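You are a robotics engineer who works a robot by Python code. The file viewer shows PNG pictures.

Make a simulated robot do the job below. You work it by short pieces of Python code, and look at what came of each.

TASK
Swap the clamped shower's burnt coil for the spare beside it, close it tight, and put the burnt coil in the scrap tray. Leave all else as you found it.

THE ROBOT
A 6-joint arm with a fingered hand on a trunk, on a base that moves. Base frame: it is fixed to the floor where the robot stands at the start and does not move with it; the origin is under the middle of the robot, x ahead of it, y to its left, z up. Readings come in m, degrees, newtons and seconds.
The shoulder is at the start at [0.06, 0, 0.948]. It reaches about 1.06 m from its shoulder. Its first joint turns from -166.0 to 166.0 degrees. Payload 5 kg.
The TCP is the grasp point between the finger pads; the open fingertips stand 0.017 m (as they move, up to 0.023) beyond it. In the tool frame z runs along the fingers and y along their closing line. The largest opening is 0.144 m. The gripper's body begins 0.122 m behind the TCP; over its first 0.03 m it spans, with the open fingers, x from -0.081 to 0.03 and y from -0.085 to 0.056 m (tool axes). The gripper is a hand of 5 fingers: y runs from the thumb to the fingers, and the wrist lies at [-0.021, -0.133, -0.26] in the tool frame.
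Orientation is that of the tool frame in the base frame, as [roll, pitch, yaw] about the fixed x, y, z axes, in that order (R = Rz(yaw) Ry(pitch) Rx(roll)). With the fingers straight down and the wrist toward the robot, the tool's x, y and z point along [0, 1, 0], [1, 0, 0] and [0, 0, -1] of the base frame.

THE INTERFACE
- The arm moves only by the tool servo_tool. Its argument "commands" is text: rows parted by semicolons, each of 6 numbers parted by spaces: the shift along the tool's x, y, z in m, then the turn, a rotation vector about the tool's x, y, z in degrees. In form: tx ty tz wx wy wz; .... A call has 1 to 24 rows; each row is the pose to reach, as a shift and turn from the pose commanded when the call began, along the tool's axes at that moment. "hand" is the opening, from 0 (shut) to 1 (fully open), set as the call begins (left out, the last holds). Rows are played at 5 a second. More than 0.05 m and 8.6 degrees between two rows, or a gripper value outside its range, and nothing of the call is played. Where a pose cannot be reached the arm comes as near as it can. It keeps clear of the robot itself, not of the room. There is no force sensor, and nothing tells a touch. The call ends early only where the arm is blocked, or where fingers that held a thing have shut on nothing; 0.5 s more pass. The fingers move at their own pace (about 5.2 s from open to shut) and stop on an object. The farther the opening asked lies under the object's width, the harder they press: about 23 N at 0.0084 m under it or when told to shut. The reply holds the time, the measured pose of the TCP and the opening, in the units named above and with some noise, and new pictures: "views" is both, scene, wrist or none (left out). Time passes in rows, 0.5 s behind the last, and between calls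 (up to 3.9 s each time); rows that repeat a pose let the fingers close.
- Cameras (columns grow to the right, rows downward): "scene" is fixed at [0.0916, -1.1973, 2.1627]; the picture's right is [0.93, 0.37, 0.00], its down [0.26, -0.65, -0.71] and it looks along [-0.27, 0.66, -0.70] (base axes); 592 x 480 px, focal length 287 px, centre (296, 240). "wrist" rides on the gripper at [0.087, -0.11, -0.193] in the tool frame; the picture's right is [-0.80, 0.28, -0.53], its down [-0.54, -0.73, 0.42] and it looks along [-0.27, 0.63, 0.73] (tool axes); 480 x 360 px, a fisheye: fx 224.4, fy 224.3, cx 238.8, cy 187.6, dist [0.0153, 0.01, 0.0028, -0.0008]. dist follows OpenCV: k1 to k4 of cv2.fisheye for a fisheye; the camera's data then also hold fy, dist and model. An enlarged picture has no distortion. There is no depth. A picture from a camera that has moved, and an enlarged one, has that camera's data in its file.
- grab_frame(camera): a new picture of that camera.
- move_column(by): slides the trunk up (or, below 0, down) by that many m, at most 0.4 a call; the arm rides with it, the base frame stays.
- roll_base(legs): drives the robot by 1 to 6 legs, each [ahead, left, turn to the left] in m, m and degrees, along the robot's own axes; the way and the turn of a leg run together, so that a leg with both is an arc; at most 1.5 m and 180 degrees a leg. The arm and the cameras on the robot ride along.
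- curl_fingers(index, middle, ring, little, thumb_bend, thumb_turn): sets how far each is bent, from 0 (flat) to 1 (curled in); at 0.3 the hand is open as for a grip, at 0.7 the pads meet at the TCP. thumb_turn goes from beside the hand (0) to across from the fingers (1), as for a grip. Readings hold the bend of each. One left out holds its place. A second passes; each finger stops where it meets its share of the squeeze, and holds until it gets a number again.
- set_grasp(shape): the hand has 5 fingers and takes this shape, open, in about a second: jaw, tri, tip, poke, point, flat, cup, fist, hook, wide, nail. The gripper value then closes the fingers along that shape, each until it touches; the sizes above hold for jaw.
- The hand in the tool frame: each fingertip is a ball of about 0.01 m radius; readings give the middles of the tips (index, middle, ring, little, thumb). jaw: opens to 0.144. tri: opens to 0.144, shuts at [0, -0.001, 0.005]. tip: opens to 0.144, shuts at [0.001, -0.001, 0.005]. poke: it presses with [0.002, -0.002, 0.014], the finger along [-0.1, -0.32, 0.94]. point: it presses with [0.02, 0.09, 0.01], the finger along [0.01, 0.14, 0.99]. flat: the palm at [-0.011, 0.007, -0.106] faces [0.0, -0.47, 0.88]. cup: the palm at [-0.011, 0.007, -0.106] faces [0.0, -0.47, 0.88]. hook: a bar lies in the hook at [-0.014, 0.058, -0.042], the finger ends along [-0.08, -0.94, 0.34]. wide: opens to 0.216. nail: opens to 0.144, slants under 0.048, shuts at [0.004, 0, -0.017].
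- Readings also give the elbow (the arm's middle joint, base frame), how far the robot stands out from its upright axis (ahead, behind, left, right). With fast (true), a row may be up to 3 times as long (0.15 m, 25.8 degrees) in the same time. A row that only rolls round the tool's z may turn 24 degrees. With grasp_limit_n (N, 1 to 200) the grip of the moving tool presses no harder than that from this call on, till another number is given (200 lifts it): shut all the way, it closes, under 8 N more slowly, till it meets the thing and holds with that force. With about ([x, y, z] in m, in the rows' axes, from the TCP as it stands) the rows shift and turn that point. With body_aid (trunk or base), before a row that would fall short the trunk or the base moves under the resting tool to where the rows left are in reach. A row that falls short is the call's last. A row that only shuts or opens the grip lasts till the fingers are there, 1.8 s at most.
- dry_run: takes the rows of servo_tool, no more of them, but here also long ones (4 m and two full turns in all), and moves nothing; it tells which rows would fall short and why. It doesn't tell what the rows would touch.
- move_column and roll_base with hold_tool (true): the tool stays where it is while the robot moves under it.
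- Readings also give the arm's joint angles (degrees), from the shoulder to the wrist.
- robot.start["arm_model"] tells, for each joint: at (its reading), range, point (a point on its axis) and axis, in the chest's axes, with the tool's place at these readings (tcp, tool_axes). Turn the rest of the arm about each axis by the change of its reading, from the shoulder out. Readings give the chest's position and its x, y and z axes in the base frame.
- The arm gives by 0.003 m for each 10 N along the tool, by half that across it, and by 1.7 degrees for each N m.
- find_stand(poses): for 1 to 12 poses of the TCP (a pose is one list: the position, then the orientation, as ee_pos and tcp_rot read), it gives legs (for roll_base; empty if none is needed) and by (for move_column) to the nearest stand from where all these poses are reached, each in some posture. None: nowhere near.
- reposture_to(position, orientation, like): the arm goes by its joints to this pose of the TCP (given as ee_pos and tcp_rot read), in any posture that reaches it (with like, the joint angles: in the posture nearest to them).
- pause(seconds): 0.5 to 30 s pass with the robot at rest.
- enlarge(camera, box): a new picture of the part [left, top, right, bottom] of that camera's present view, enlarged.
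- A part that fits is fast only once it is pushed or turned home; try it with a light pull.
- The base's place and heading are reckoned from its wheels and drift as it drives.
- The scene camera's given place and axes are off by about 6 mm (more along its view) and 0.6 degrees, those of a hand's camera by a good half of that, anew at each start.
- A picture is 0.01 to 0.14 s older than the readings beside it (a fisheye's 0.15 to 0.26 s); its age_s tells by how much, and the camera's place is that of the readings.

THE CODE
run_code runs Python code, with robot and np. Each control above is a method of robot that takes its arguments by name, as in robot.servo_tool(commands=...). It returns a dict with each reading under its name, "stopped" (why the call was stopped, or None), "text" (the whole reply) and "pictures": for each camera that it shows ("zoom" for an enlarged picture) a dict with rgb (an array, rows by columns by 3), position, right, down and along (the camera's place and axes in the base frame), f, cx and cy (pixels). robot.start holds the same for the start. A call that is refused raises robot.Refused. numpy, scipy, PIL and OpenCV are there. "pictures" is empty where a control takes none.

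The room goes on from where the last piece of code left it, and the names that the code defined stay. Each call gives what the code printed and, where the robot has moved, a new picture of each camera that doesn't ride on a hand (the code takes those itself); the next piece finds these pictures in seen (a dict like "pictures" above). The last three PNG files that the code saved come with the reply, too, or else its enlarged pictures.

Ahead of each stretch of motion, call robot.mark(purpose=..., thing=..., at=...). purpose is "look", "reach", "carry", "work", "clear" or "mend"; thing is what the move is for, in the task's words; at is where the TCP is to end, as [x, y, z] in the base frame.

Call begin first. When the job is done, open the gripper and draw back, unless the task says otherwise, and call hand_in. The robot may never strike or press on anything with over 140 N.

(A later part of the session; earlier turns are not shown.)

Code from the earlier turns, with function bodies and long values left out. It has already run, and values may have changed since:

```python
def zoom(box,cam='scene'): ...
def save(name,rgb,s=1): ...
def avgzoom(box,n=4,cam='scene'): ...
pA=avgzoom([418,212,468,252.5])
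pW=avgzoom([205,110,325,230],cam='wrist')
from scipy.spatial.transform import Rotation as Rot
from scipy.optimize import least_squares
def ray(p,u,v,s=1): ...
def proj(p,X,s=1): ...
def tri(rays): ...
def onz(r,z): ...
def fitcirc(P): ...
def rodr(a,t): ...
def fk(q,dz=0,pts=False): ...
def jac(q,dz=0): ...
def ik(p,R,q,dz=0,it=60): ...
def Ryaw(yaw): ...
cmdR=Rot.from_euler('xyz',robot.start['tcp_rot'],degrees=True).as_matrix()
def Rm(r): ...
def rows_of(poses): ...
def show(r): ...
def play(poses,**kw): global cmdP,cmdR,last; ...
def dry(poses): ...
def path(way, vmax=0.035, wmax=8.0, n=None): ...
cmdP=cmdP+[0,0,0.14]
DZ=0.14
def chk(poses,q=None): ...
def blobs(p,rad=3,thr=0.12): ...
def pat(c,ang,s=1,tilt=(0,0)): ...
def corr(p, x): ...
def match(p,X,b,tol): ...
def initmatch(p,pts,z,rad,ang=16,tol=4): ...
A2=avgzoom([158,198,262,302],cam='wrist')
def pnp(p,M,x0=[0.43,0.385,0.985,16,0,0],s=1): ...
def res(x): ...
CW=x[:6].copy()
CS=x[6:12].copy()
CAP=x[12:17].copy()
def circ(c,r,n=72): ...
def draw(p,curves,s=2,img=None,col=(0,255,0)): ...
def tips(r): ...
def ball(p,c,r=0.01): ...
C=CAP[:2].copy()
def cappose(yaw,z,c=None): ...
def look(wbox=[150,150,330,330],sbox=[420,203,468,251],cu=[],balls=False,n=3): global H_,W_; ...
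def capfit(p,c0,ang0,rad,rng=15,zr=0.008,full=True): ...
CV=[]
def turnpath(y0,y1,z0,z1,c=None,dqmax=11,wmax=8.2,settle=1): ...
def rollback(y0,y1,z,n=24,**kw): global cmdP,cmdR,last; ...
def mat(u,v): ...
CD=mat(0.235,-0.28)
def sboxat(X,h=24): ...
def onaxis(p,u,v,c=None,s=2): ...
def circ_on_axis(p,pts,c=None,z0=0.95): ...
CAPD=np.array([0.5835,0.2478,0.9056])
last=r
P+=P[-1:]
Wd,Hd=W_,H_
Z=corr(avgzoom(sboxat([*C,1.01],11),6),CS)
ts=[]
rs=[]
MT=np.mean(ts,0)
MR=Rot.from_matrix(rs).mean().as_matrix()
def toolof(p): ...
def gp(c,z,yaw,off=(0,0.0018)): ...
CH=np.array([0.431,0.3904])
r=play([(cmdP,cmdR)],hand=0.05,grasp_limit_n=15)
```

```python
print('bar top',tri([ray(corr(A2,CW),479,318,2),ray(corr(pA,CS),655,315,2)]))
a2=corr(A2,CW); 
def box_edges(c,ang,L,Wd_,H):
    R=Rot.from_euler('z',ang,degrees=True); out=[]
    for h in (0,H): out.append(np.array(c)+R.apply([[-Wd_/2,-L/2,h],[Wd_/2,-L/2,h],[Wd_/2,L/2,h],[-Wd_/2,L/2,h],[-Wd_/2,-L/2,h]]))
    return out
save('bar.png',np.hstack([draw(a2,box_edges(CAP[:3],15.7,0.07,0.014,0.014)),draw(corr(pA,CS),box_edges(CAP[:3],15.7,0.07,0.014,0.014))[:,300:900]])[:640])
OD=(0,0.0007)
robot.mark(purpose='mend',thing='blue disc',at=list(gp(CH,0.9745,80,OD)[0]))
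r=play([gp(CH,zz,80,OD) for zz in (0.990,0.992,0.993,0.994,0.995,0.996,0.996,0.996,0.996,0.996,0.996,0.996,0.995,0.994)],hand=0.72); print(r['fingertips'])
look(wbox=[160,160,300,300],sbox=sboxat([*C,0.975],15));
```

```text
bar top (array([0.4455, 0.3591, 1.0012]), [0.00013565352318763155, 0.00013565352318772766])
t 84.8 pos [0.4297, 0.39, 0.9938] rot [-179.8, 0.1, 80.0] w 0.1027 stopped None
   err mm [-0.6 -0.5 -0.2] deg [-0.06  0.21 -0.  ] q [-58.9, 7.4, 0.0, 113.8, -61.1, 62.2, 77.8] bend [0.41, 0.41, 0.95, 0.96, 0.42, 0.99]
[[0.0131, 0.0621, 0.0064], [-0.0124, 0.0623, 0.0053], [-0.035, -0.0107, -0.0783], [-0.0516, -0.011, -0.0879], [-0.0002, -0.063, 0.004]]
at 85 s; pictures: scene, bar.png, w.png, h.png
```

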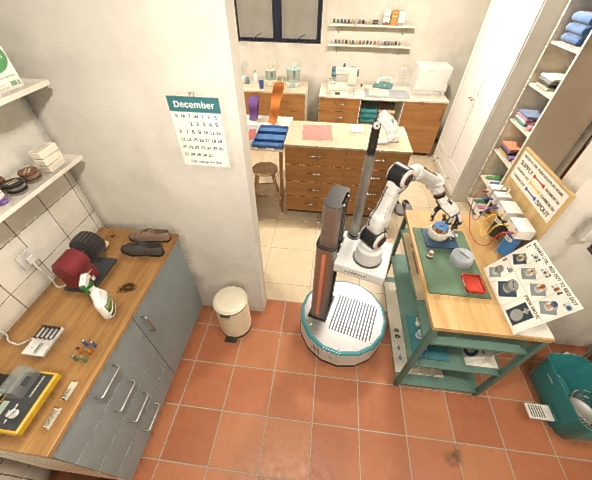

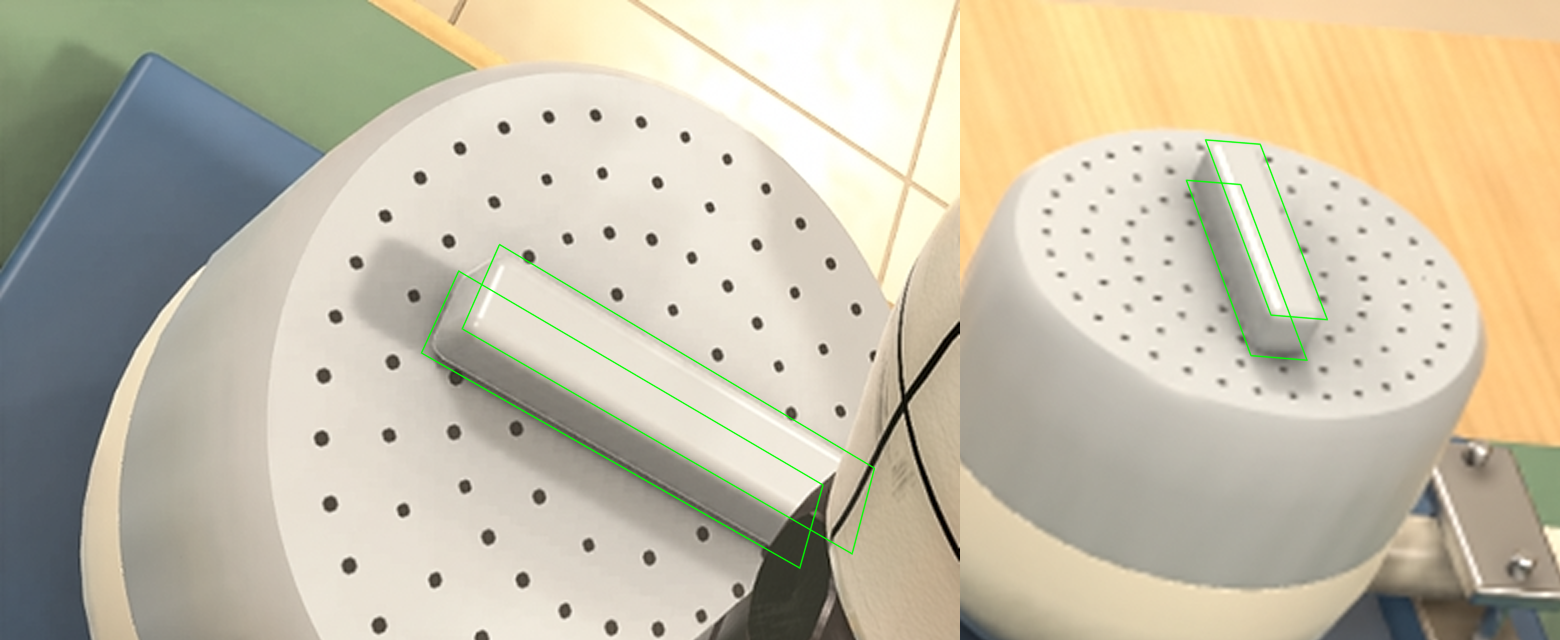

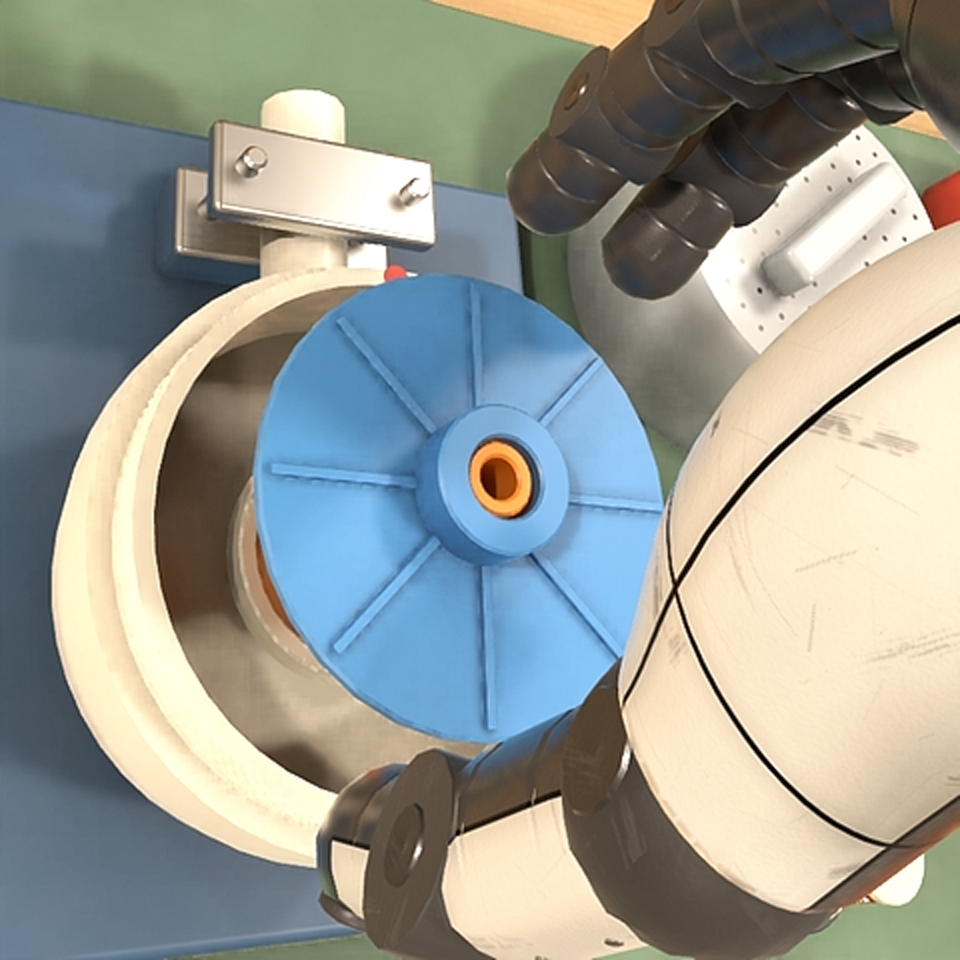

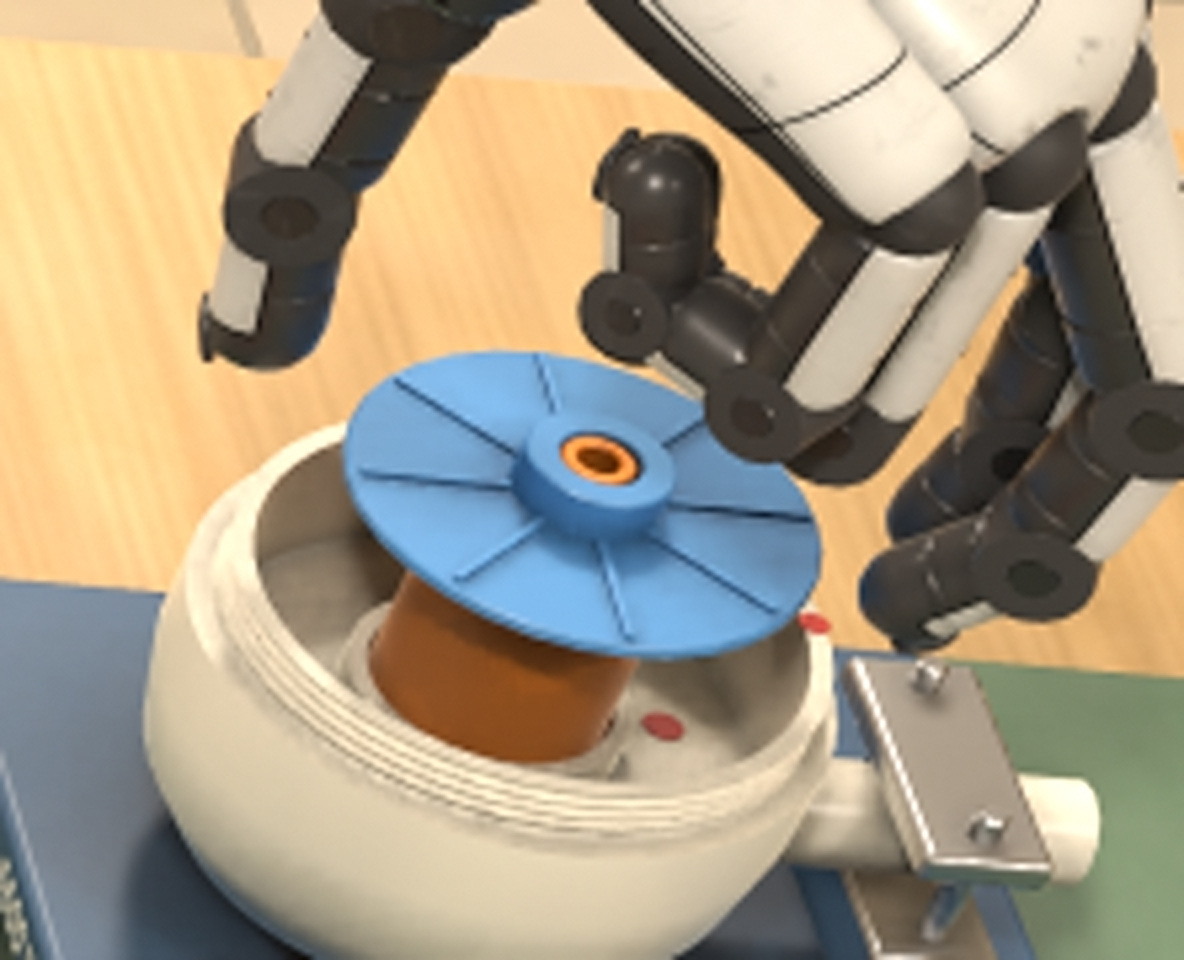

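```python
print(fitcirc([onz(ray(W_,u,v,2),0.9699) for u,v in [(430,275),(540,300),(620,380),(660,480),(261,460),(290,610),(380,712),(310,335)]]))
CH=np.array([0.4315,0.3900])
robot.mark(purpose='reach',thing='blue disc',at=list(gp(CH,0.9745,80,OD)[0]))
r=play([gp(CH,zz,80,OD) for zz in (0.988,0.981,0.976,0.9745)])
r=play([(cmdP,cmdR)]*2,hand=0.45,grasp_limit_n=12); print(r['fingertips'])
look(wbox=[175,160,305,290],sbox=sboxat([*C,0.975],15));
```

```text
(array([0.4327, 0.3883]), np.float64(0.04370741450372985), np.float64(0.0003552285993102534))
t 85.8 pos [0.4302, 0.3905, 0.9745] rot [-179.8, 0.1, 80.0] w 0.1027 stopped None
   err mm [-0.6  0.4  0. ] deg [-0.06  0.21 -0.  ] q [-58.8, 8.8, 0.0, 114.9, -61.8, 59.9, 80.7] bend [0.41, 0.41, 0.95, 0.96, 0.42, 0.99]
t 87.3 pos [0.4307, 0.3903, 0.9741] rot [-179.8, 0.0, 80.0] w 0.0667 stopped None
   err mm [-0.1  0.2 -0.4] deg [0.03 0.2  0.  ] q [-58.7, 8.9, 0.0, 115.0, -61.8, 59.8, 80.8] bend [0.5, 0.54, 1.0, 1.0, 0.52, 1.0]
[[0.0111, 0.0465, 0.0049], [-0.0128, 0.0395, 0.0039], [-0.0343, -0.0089, -0.088], [-0.0515, -0.0089, -0.0959], [-0.0006, -0.0433, 0.0045]]
at 87 s; pictures: scene, w.png, h.png
```

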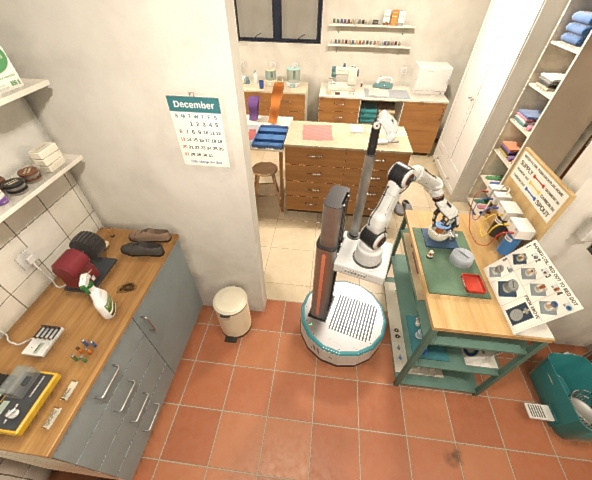

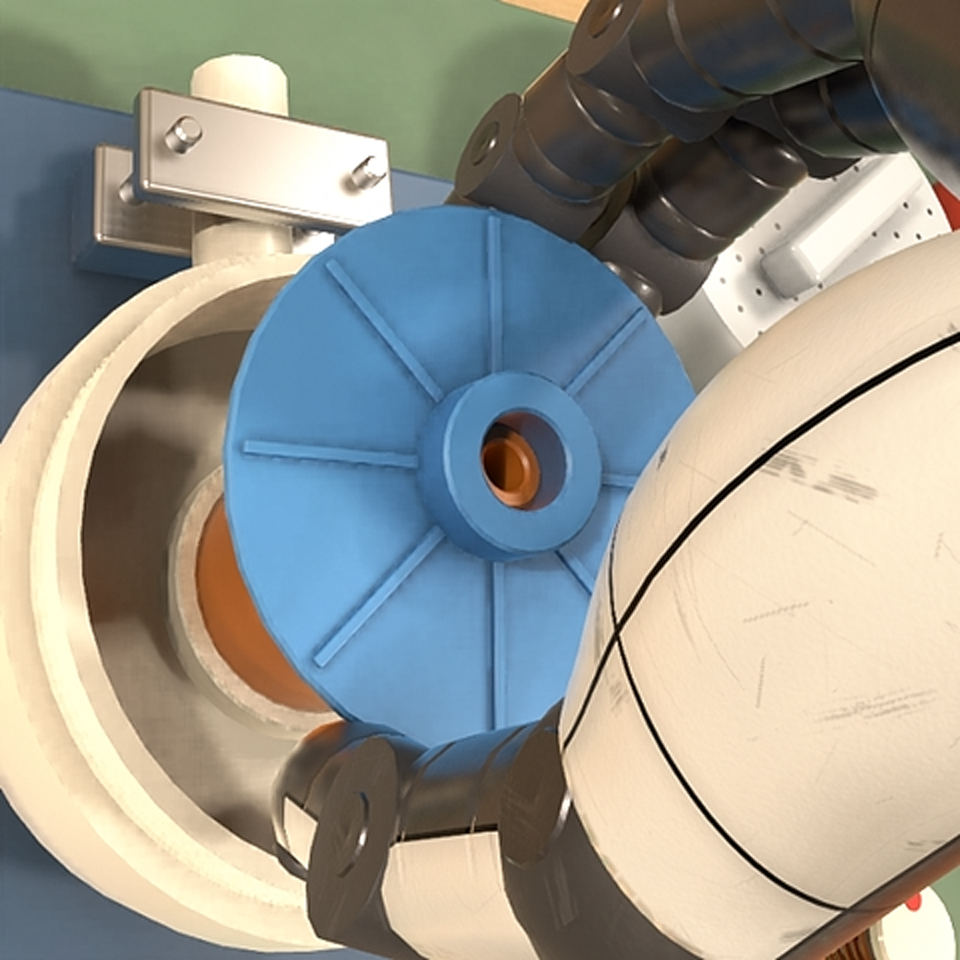

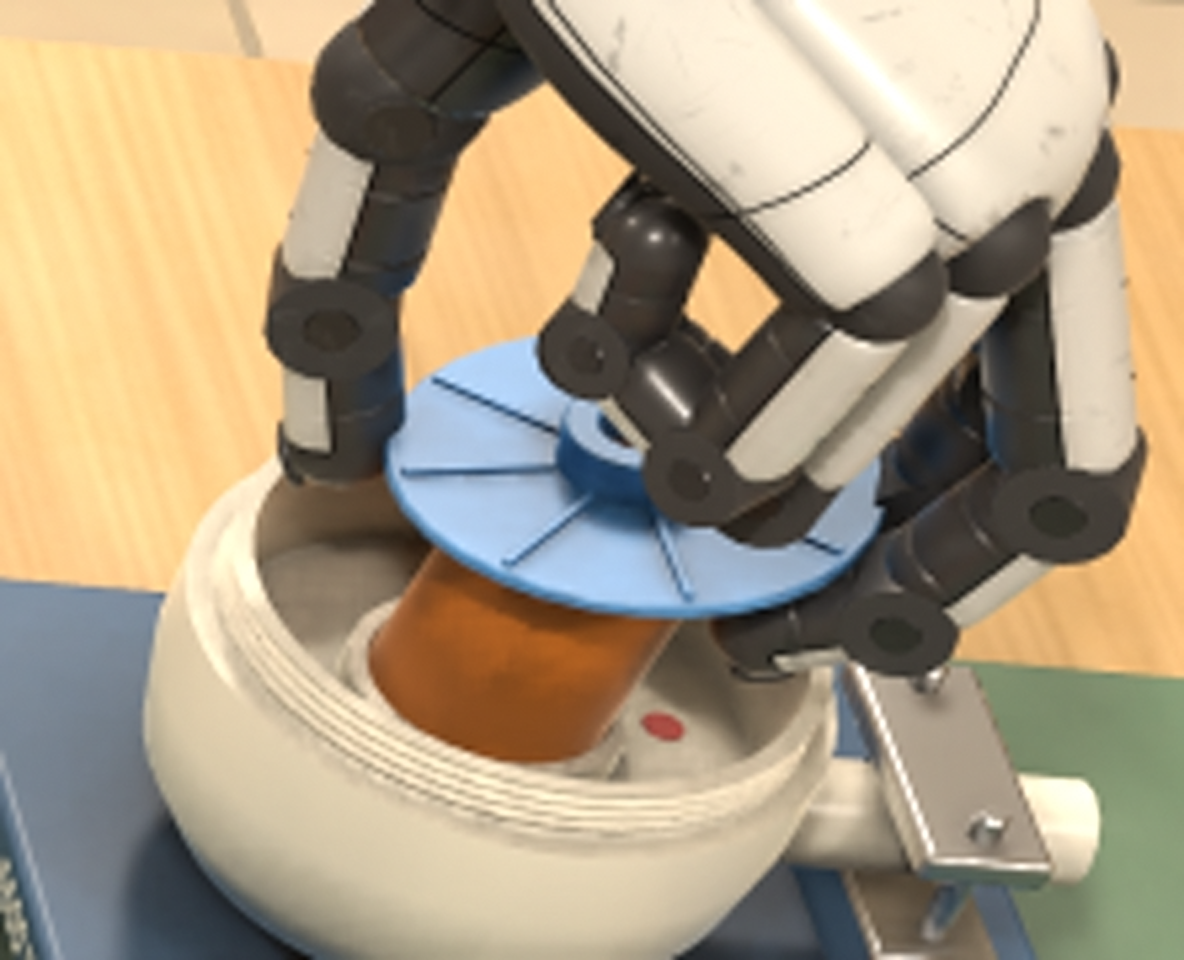

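```python
r=robot.pause(seconds=0.5); last=r; show(r); print(r['fingertips'])
look(wbox=[175,160,305,290],sbox=sboxat([*C,0.975],15));
def ring_res(p,pts,c,n,r,h=0):
    out=[]
    c=c+h*n
    for u,v in pts:
        o,d=ray(p,u,v,2); X=o+d*((c-o)@n)/(d@n); out.append(np.linalg.norm(X-c)-r)
    return out
def nrm(t): return Rot.from_rotvec([t[0],t[1],0],degrees=True).apply([0,0,1])
```

```text
t 87.8 pos [0.4307, 0.39, 0.973] rot [-179.8, 0.1, 80.0] w 0.0647 stopped None
   err mm [-0.1 -0.1 -1.5] deg [-0.06  0.21 -0.  ] q [-58.7, 8.9, 0.0, 115.0, -61.8, 59.8, 80.8] bend [0.51, 0.54, 1.0, 1.0, 0.52, 1.0]
[[0.0128, 0.0454, 0.0065], [-0.0132, 0.0385, 0.0046], [-0.0358, -0.0073, -0.0918], [-0.0517, -0.008, -0.0997], [0.0001, -0.0447, 0.0042]]
at 88 s; pictures: scene, w.png, h.png
```

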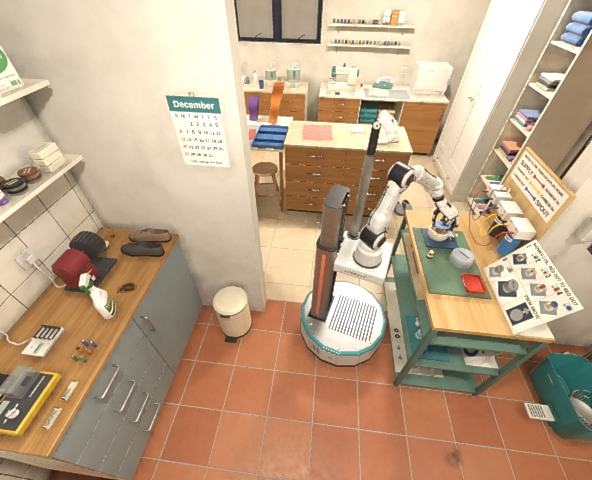

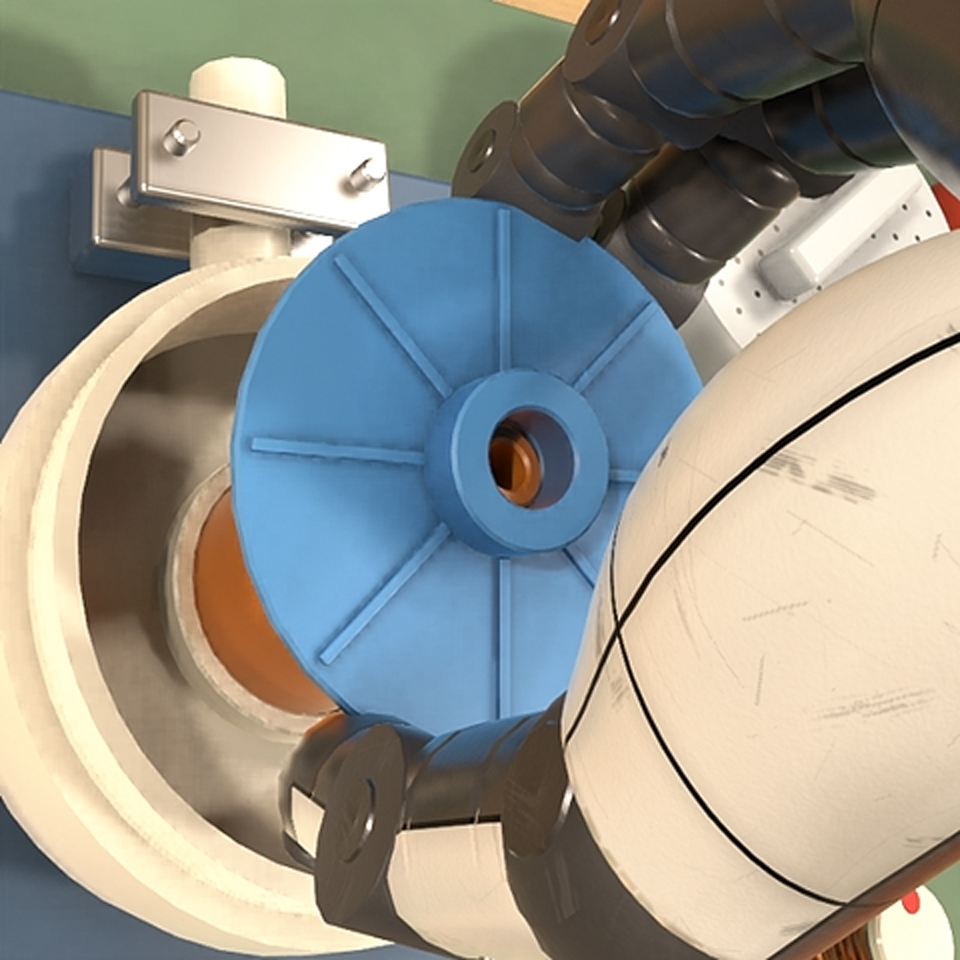

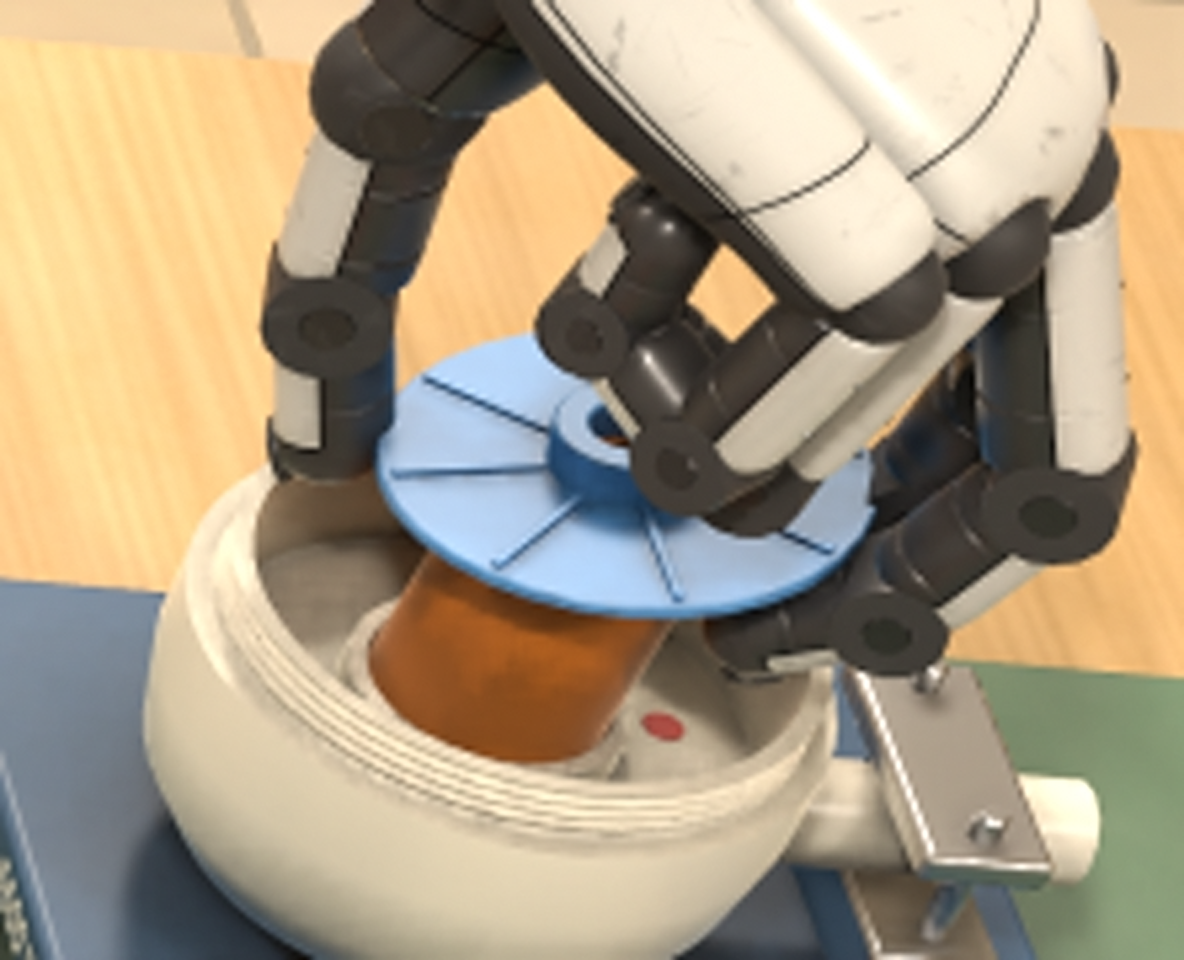

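```python
def ribs(c,t,a,r=0.0405):
    R=Rot.from_rotvec([t[0],t[1],0],degrees=True)*Rot.from_euler('z',a,degrees=True)
    return np.array(c)+R.apply([[r*np.cos(k*np.pi/4),r*np.sin(k*np.pi/4),0.001] for k in range(8)]+[[0,0,0.009]])
print(proj(W_,ribs([*C,0.976],(0,-8),10),2).round(),proj(H_,ribs([*C,0.976],(0,-8),10),2).round())
ow={0:(504,210),1:(340,256),2:(255,442),3:(328,660),7:(650,305),8:(533,456)}
oh={3:(428,376),4:(394,471),5:(498,565),6:(680,598),7:(832,549)}
def f(x):
    X=ribs(x[:3],x[3:5],x[5],x[6])
    return np.concatenate([proj(W_,X[k],2)[0]-v for k,v in ow.items()]+[proj(H_,X[k]+[x[7],0,x[8]],2)[0]-v for k,v in oh.items()]+[x[7:9]/0.0005])
o=least_squares(f,[*C,0.976,0,-8,10,0.0405,0,0],x_scale='jac'); print(o.x,np.abs(o.fun).max())
tp,Rt=toolof(W_); print(tp, 'in tool',Rt.T@(o.x[:3]-tp),Rt.T@nrm(o.x[3:5]))
```

```text
[[483. 254.]
 [320. 282.]
 [223. 452.]
 [275. 669.]
 [446. 776.]
 [609. 709.]
 [673. 537.]
 [621. 358.]
 [493. 490.]] [[823. 475.]
 [733. 380.]
 [565. 337.]
 [415. 368.]
 [369. 456.]
 [454. 552.]
 [626. 599.]
 [780. 566.]
 [603. 433.]]
[  0.4374   0.387    0.9812   0.2305 -10.0944  15.5706   0.0415  -0.0011  -0.0003] 2.1828304602582875
[0.4314 0.3877 0.9734] in tool [ 0.0003  0.006  -0.0078] [-0.0368 -0.1766 -0.9836]
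at 88 s; pictures: none, as the robot has not moved
```

```python
Hc=corr(avgzoom(sboxat([*CD,0.89],24)),CS); capfit(Hc,CAPD,52.8,2,3,0.003,False)
DIT=(Rt.T@(o.x[:3]-tp),Rt.T@(Rot.from_rotvec([o.x[3],o.x[4],0],degrees=True)*Rot.from_euler('z',o.x[5],degrees=True)).as_matrix())
YD=33; OB=(-0.002,0.0015)
pd,_=gp(CAPD,0.927,YD,OB)
robot.mark(purpose='carry',thing='blue disc',at=list(pd))
P=[(cmdP+[0,0,d],cmdR) for d in (0.003,0.009,0.017,0.027)]
P+=path([(*(cmdP+[0,0,0.027]),80),(cmdP[0]+0.012,cmdP[1]-0.011,1.02,77),(0.52,0.308,1.015,52),(pd[0]-0.008,pd[1]+0.007,0.975,35),(pd[0],pd[1],0.947,YD)],vmax=0.017,wmax=4)
P+=P[-1:]; chk(P); r=play(P); print(r['fingertips'])
look(wbox=[170,170,300,300],sbox=sboxat([*CD,0.92],18));
capfit(W_,CAPD,52.8,2.6,3,0.003);
```

```text
capfit [ 0.5837  0.9074 52.6839] n 76 rms 0.1
n 21 err 0.0 minsv 0.108 maxdq 2.2 q [-39.  26.   0.  96. -63.  81.  91.]
t 92.5 pos [0.5852, 0.2512, 0.9435] rot [-179.9, -0.1, 33.0] w 0.0662 stopped None
   err mm [ 0.8  1.1 -3.5] deg [ 0.14 -0.03  0.  ] q [-38.8, 25.4, 0.0, 96.6, -63.0, 80.5, 91.7] bend [0.51, 0.53, 1.0, 1.0, 0.51, 1.0]
[[0.013, 0.0437, 0.0061], [-0.0124, 0.0409, 0.0043], [-0.0346, -0.0078, -0.0879], [-0.0521, -0.0099, -0.0965], [0.001, -0.046, 0.0039]]
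capfit [ 0.5843  0.2486  0.9049 52.8046  0.1829  0.2655] n 31 rms 0.09
at 93 s; pictures: scene, w.png, h.png
```

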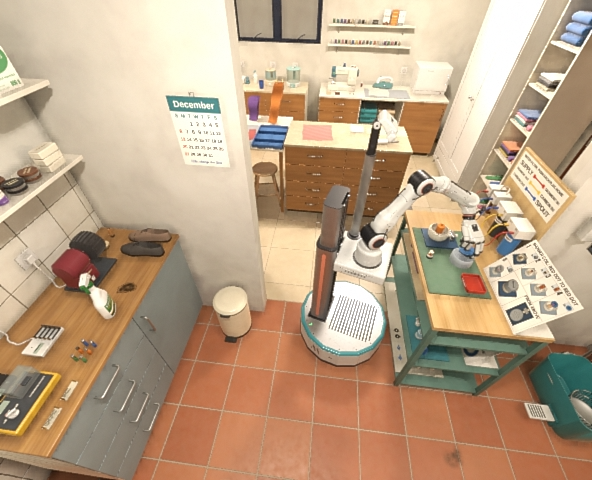

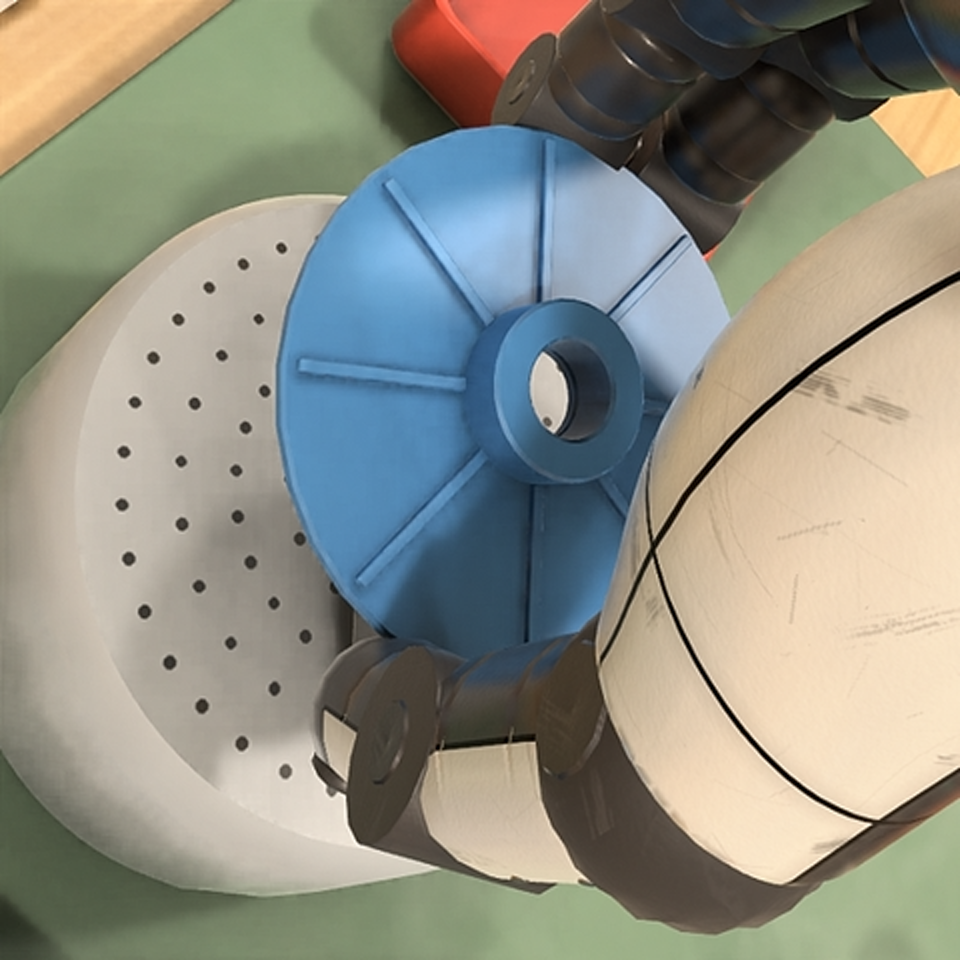

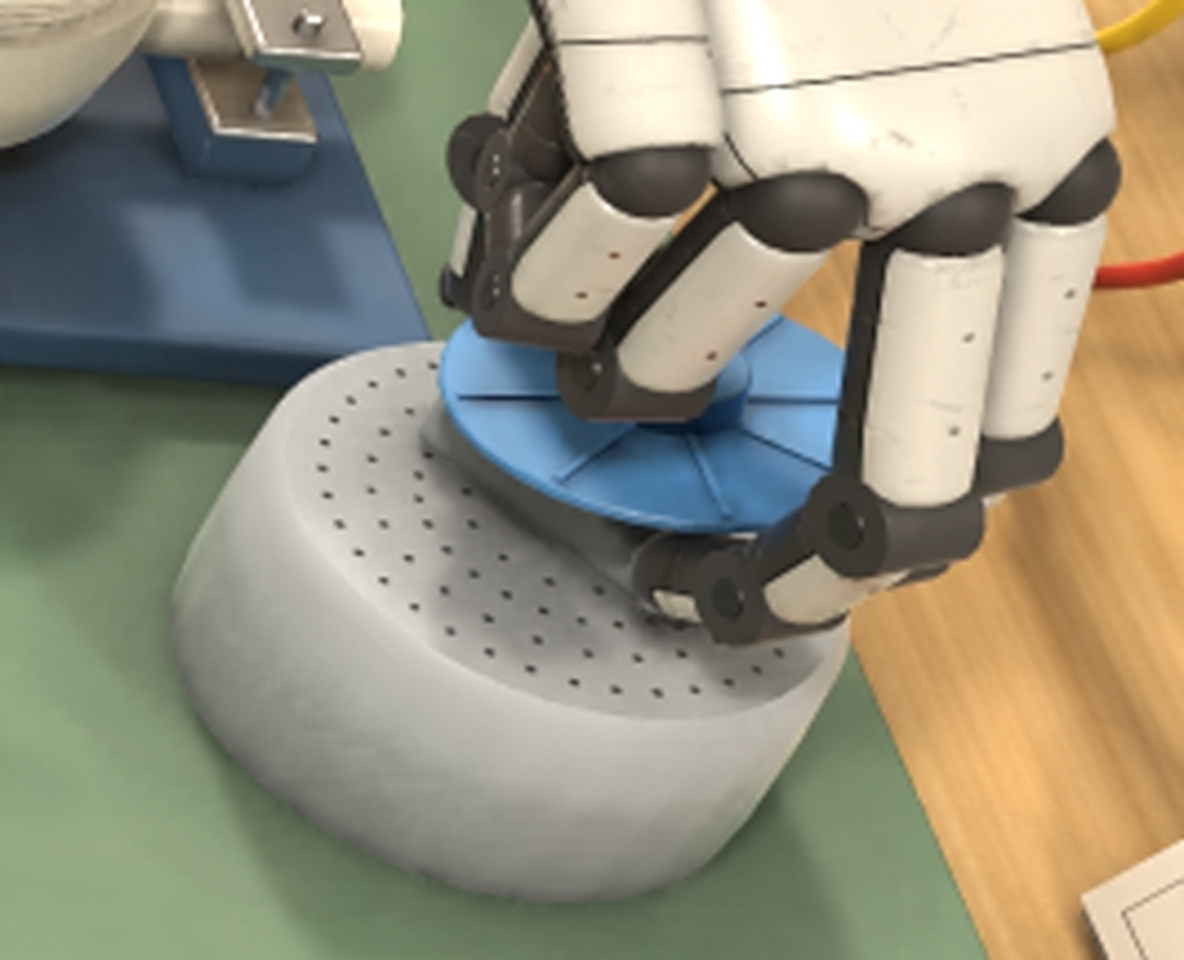

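```python
tp,Rt=toolof(W_); print(tp,cmdP)
xx,_=capfit(W_,CAPD,52.8,2.6,3,0.003); print('cap in tool',Rt.T@(xx[:3]-tp))
def discfit(W,ow,H=None,oh={},x0=None):
    def f(x):
        X=ribs(x[:3],x[3:5],x[5],0.0415)
        return np.concatenate([proj(W,X[k],2)[0]-v for k,v in ow.items()]+[proj(H,X[k]+[x[6],0,x[7]],2)[0]-v for k,v in oh.items()]+[x[6:8]/0.001])
    o=least_squares(f,[*x0,0,0],x_scale='jac'); print('disc',o.x,np.abs(o.fun).max().round(1))
    tp,Rt=toolof(W); print('  in tool',Rt.T@(o.x[:3]-tp),Rt.T@nrm(o.x[3:5])); return o.x
discfit(W_,{0:(550,141),1:(389,181),2:(301,364),3:(364,582),7:(686,238),8:(569,390)},x0=[0.587,0.245,0.952,-7,-7,-31]);
```

```text
[0.5852 0.2489 0.9449] [0.5844 0.2501 0.947 ]
capfit [ 0.5843  0.2486  0.9049 52.8046  0.1829  0.2655] n 31 rms 0.09
cap in tool [-0.0009 -0.0002  0.04  ]
disc [  0.5882   0.2449   0.9524  -5.962  -10.4508 -32.2655   0.       0.    ] 1.2
  in tool [ 0.0004  0.0049 -0.0075] [-0.0941 -0.1863 -0.978 ]
at 93 s; pictures: none, as the robot has not moved
```

```python
pt=cmdP+cmdR@np.array([0.0005,-0.001,0])
r=play([(np.array([pt[0],pt[1],zz]),cmdR) for zz in (0.942,0.936,0.931,0.9285,0.9275)])
r=play([(cmdP,cmdR)]*2,hand=0.74); print(r['fingertips'])
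look(wbox=[170,170,300,300],sbox=sboxat([*CD,0.92],18));
xx,_=capfit(W_,CAPD,52.8,2.6,3,0.003); tp,Rt=toolof(W_); print(tp,'cap in tool',Rt.T@(xx[:3]-tp))
D2=corr(avgzoom(sboxat([*C,0.94],13),6),CS); save('d.png',D2['rgb'],2)
```

```text
t 94.0 pos [0.584, 0.2514, 0.9266] rot [-179.8, -0.1, 33.0] w 0.0659 stopped None
   err mm [-0.2  0.1 -0.9] deg [0.22 0.03 0.  ] q [-38.8, 26.8, 0.0, 97.4, -62.7, 78.3, 94.1] bend [0.51, 0.53, 0.99, 1.0, 0.52, 1.0]
t 95.8 pos [0.5841, 0.2514, 0.9269] rot [-179.8, -0.1, 33.0] w 0.1073 stopped None
   err mm [-0.1  0.1 -0.6] deg [0.22 0.03 0.  ] q [-38.8, 26.8, 0.0, 97.4, -62.7, 78.3, 94.0] bend [0.4, 0.4, 0.95, 0.96, 0.4, 0.99]
[[0.0133, 0.0634, 0.0051], [-0.0123, 0.0639, 0.0059], [-0.0351, -0.0086, -0.079], [-0.051, -0.012, -0.0874], [0.0, -0.0649, 0.0042]]
capfit [ 0.5844  0.2484  0.9056 52.8511  0.3706 -0.3324] n 11 rms 0.12
[0.5849 0.2495 0.9273] cap in tool [-0.001   0.0008  0.0217]
at 96 s; pictures: scene, w.png, h.png, d.png
```

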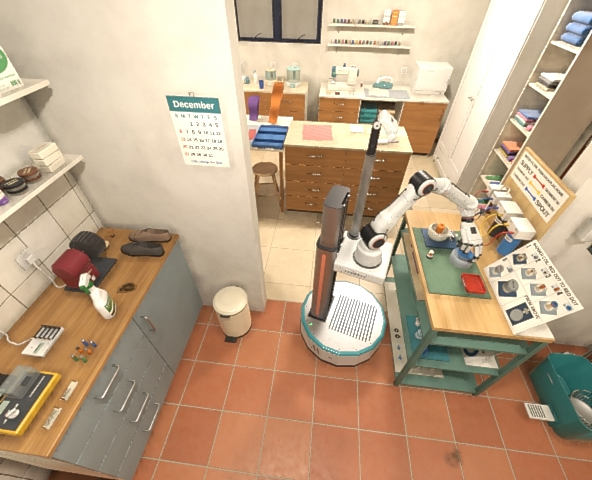

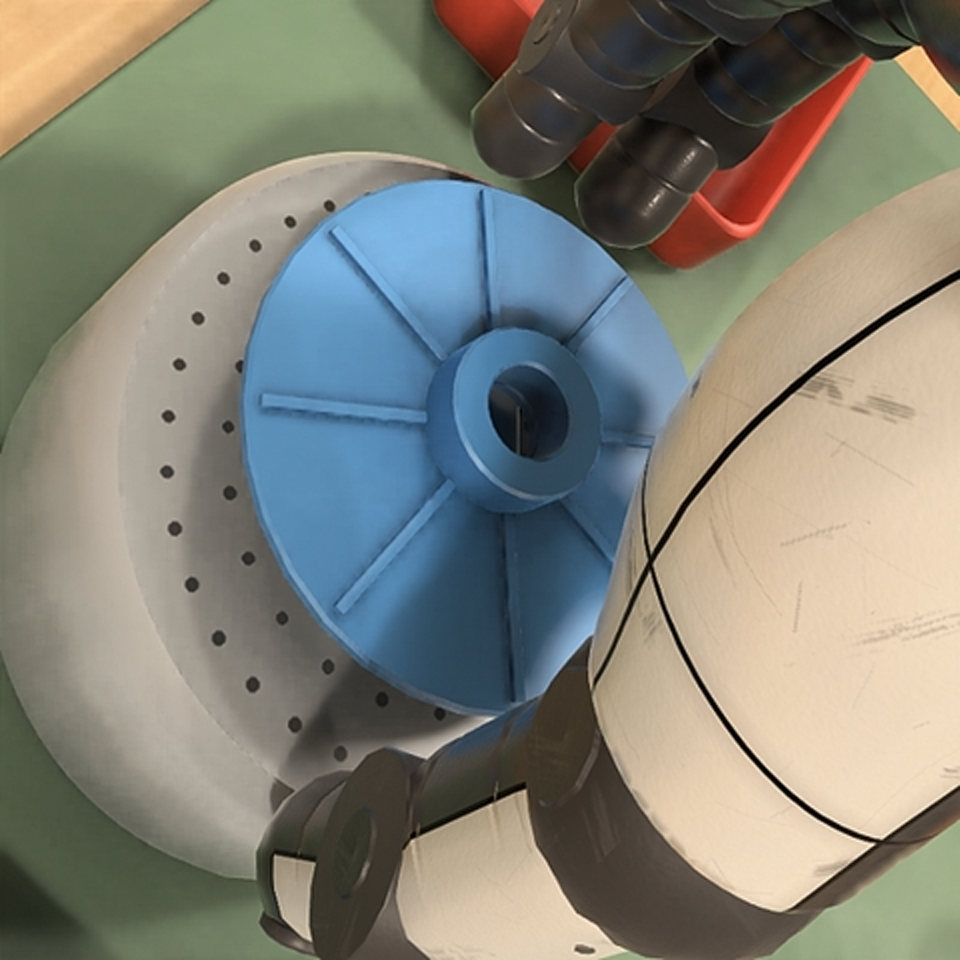

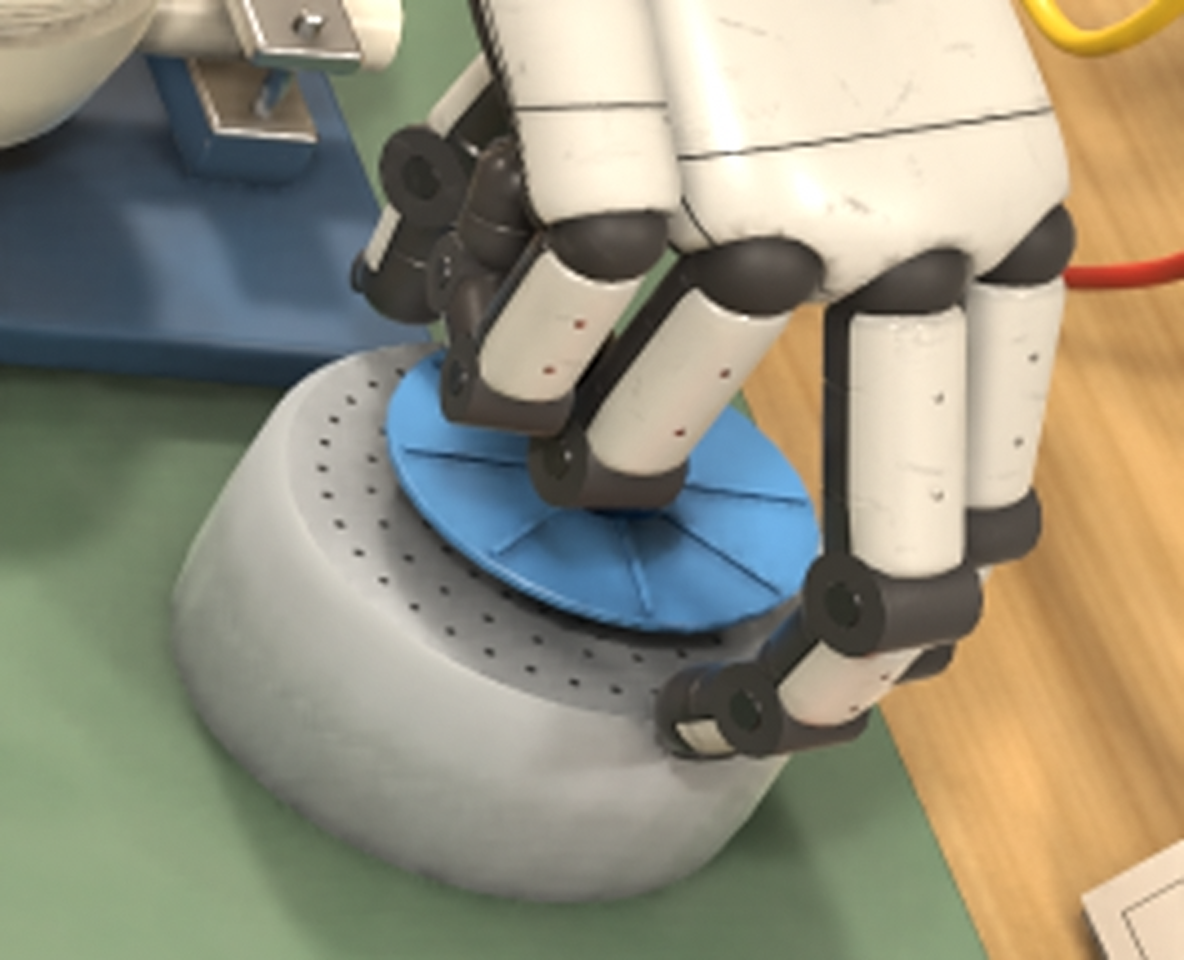

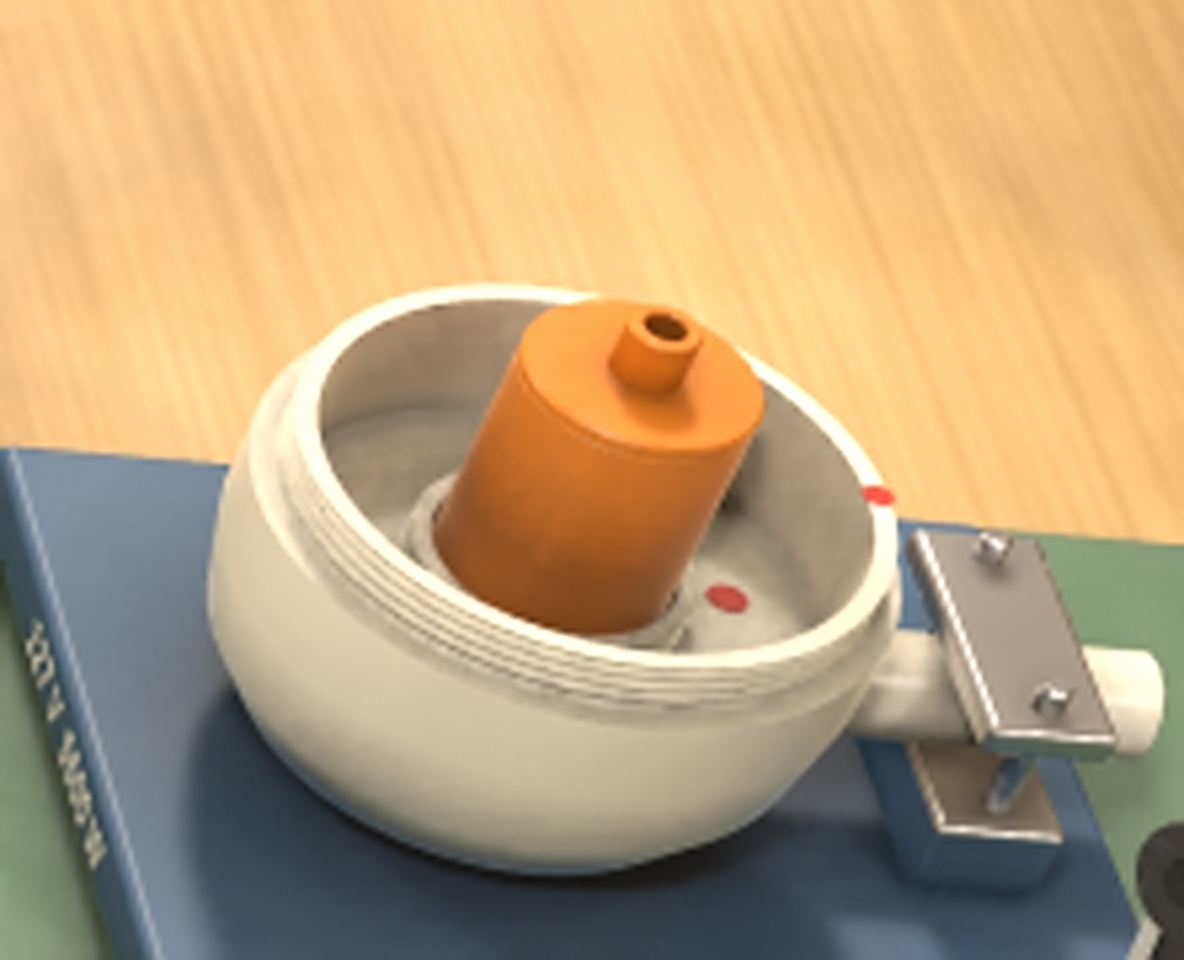

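```python
DX=discfit(W_,{0:(486,191),1:(335,230),2:(262,400),3:(342,610),4:(518,698),7:(628,279),8:(528,412)},H_,{4:(406,451),5:(495,554),6:(649,609),7:(780,590),0:(806,499)},x0=[0.587,0.245,0.922,0,0,-31])
d=DX[:2]-xx[:2]; print('across',d@[np.cos(np.radians(52.8)),np.sin(np.radians(52.8))],'along',d@[np.cos(np.radians(-37.2)),np.sin(np.radians(-37.2))])
print('stub top',onaxis(D2,665,327))
print('sleeve top',circ_on_axis(D2,[(523,345),(560,306),(610,298),(740,350),(765,400),(740,438),(670,451),(590,425),(540,385)]))
DISC_TCP=cmdP.copy()
```

```text
disc [  0.5879   0.2426   0.9175  -9.1129 -21.5941 -20.2389   0.0081   0.0094] 64.7
  in tool [-0.0013  0.0075  0.0098] [-0.2235 -0.3334 -0.9159]
across -0.0025695943498889365 along 0.006311503218576261
stub top [0.4323 0.39   0.9798]
sleeve top (array([0.9679, 0.0222]), np.float64(0.0006850360465074021))
at 96 s; pictures: none, as the robot has not moved
```

```python
DX=discfit(W_,{0:(486,191),1:(335,230),2:(262,400),3:(342,610),4:(518,698),7:(628,279),8:(528,412)},H_,{5:(406,451),6:(495,554),7:(649,609),0:(780,590),1:(806,499)},x0=[0.587,0.245,0.922,0,0,-31])
d=DX[:2]-xx[:2]; print('across',d@[np.cos(np.radians(52.8)),np.sin(np.radians(52.8))],'along',d@[np.cos(np.radians(-37.2)),np.sin(np.radians(-37.2))])
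SD=mat(0.075,-0.44); print(SD)
for y in (0,10,20,30): print(y,ik(np.array([*SD,0.89]),Ryaw(y),[-30,10,0,120,-60,60,90],DZ))
```

```text
disc [  0.5862   0.2479   0.9242  -0.1934  -0.3424 -32.5124  -0.0001  -0.0007] 2.9
  in tool [0.0002 0.0021 0.003 ] [-0.0035 -0.0106 -0.9999]
across 0.0006389301841356975 along 0.0017519348210170641
[0.4763 0.0543]
0 (array([-25.4491,  14.7846,   0.    , 121.74  , -58.5785,  78.3636, 115.0997]), np.float64(3.2125657694887214e-08), np.float64(0.12730428169340316))
10 (array([-26.0879,  11.7909,   0.    , 125.8938, -61.2561,  72.3034, 112.4844]), np.float64(6.722913941885413e-09), np.float64(0.12685865591137652))
20 (array([-26.2073,   8.6895,   0.    , 130.0337, -64.0416,  65.8358, 109.8833]), np.float64(1.3910693364801716e-06), np.float64(0.12206437289232226))
30 (array([-25.7055,   5.5475,   0.    , 134.0469, -66.9275,  58.9234, 107.2014]), np.float64(6.581498078515903e-08), np.float64(0.11168739747946013))
at 96 s; pictures: none, as the robot has not moved
```

```python
OS=(0,0.0013); CH=np.array([0.4316,0.3900])
robot.mark(purpose='clear',thing='blue disc',at=[cmdP[0],cmdP[1],0.962])
r=play([(cmdP+[0,0,d],cmdR) for d in (0.006,0.019,0.035)])
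pg,_=gp(CH,0.961,80,OS)
robot.mark(purpose='reach',thing='orange sleeve',at=list(pg))
P=path([(*cmdP,33),(0.56,0.272,1.0,42),(0.48,0.345,1.025,68),(pg[0],pg[1],1.005,80),(pg[0],pg[1],0.992,80)],vmax=0.022,wmax=6)
P+=P[-1:]; chk(P); r=play(P,hand=0.43); print(r['fingertips'])
look(wbox=[175,180,285,290],sbox=sboxat([*C,0.965],15),cu=[circ([*C,0.967],0.022),circ([*C,0.9405],0.052)]); print(toolof(W_)[0])
```

```text
t 96.9 pos [0.5846, 0.2512, 0.9608] rot [-179.8, -0.1, 33.0] w 0.1073 stopped None
   err mm [ 0.4 -0.1 -1.7] deg [0.22 0.03 0.  ] q [-38.7, 24.3, 0.0, 95.8, -63.1, 82.2, 89.8] bend [0.4, 0.4, 0.95, 0.96, 0.4, 0.99]
n 14 err 0.0 minsv 0.108 maxdq 2.6 q [-59.   8.   0. 113. -61.  62.  78.]
t 99.9 pos [0.4292, 0.3897, 0.9918] rot [179.9, -0.2, 80.0] w 0.062 stopped None
   err mm [-1.1 -0.5 -0.2] deg [ 0.18 -0.13 -0.  ] q [-59.0, 7.4, 0.0, 114.2, -61.5, 61.8, 78.6] bend [0.53, 0.53, 0.95, 0.96, 0.53, 1.0]
[[0.0118, 0.041, 0.0057], [-0.0132, 0.0407, 0.0054], [-0.0345, -0.01, -0.0795], [-0.0519, -0.0127, -0.0887], [-0.0004, -0.0431, 0.0043]]
[0.431 0.389 0.991]
at 100 s; pictures: scene, w.png, h.png
```

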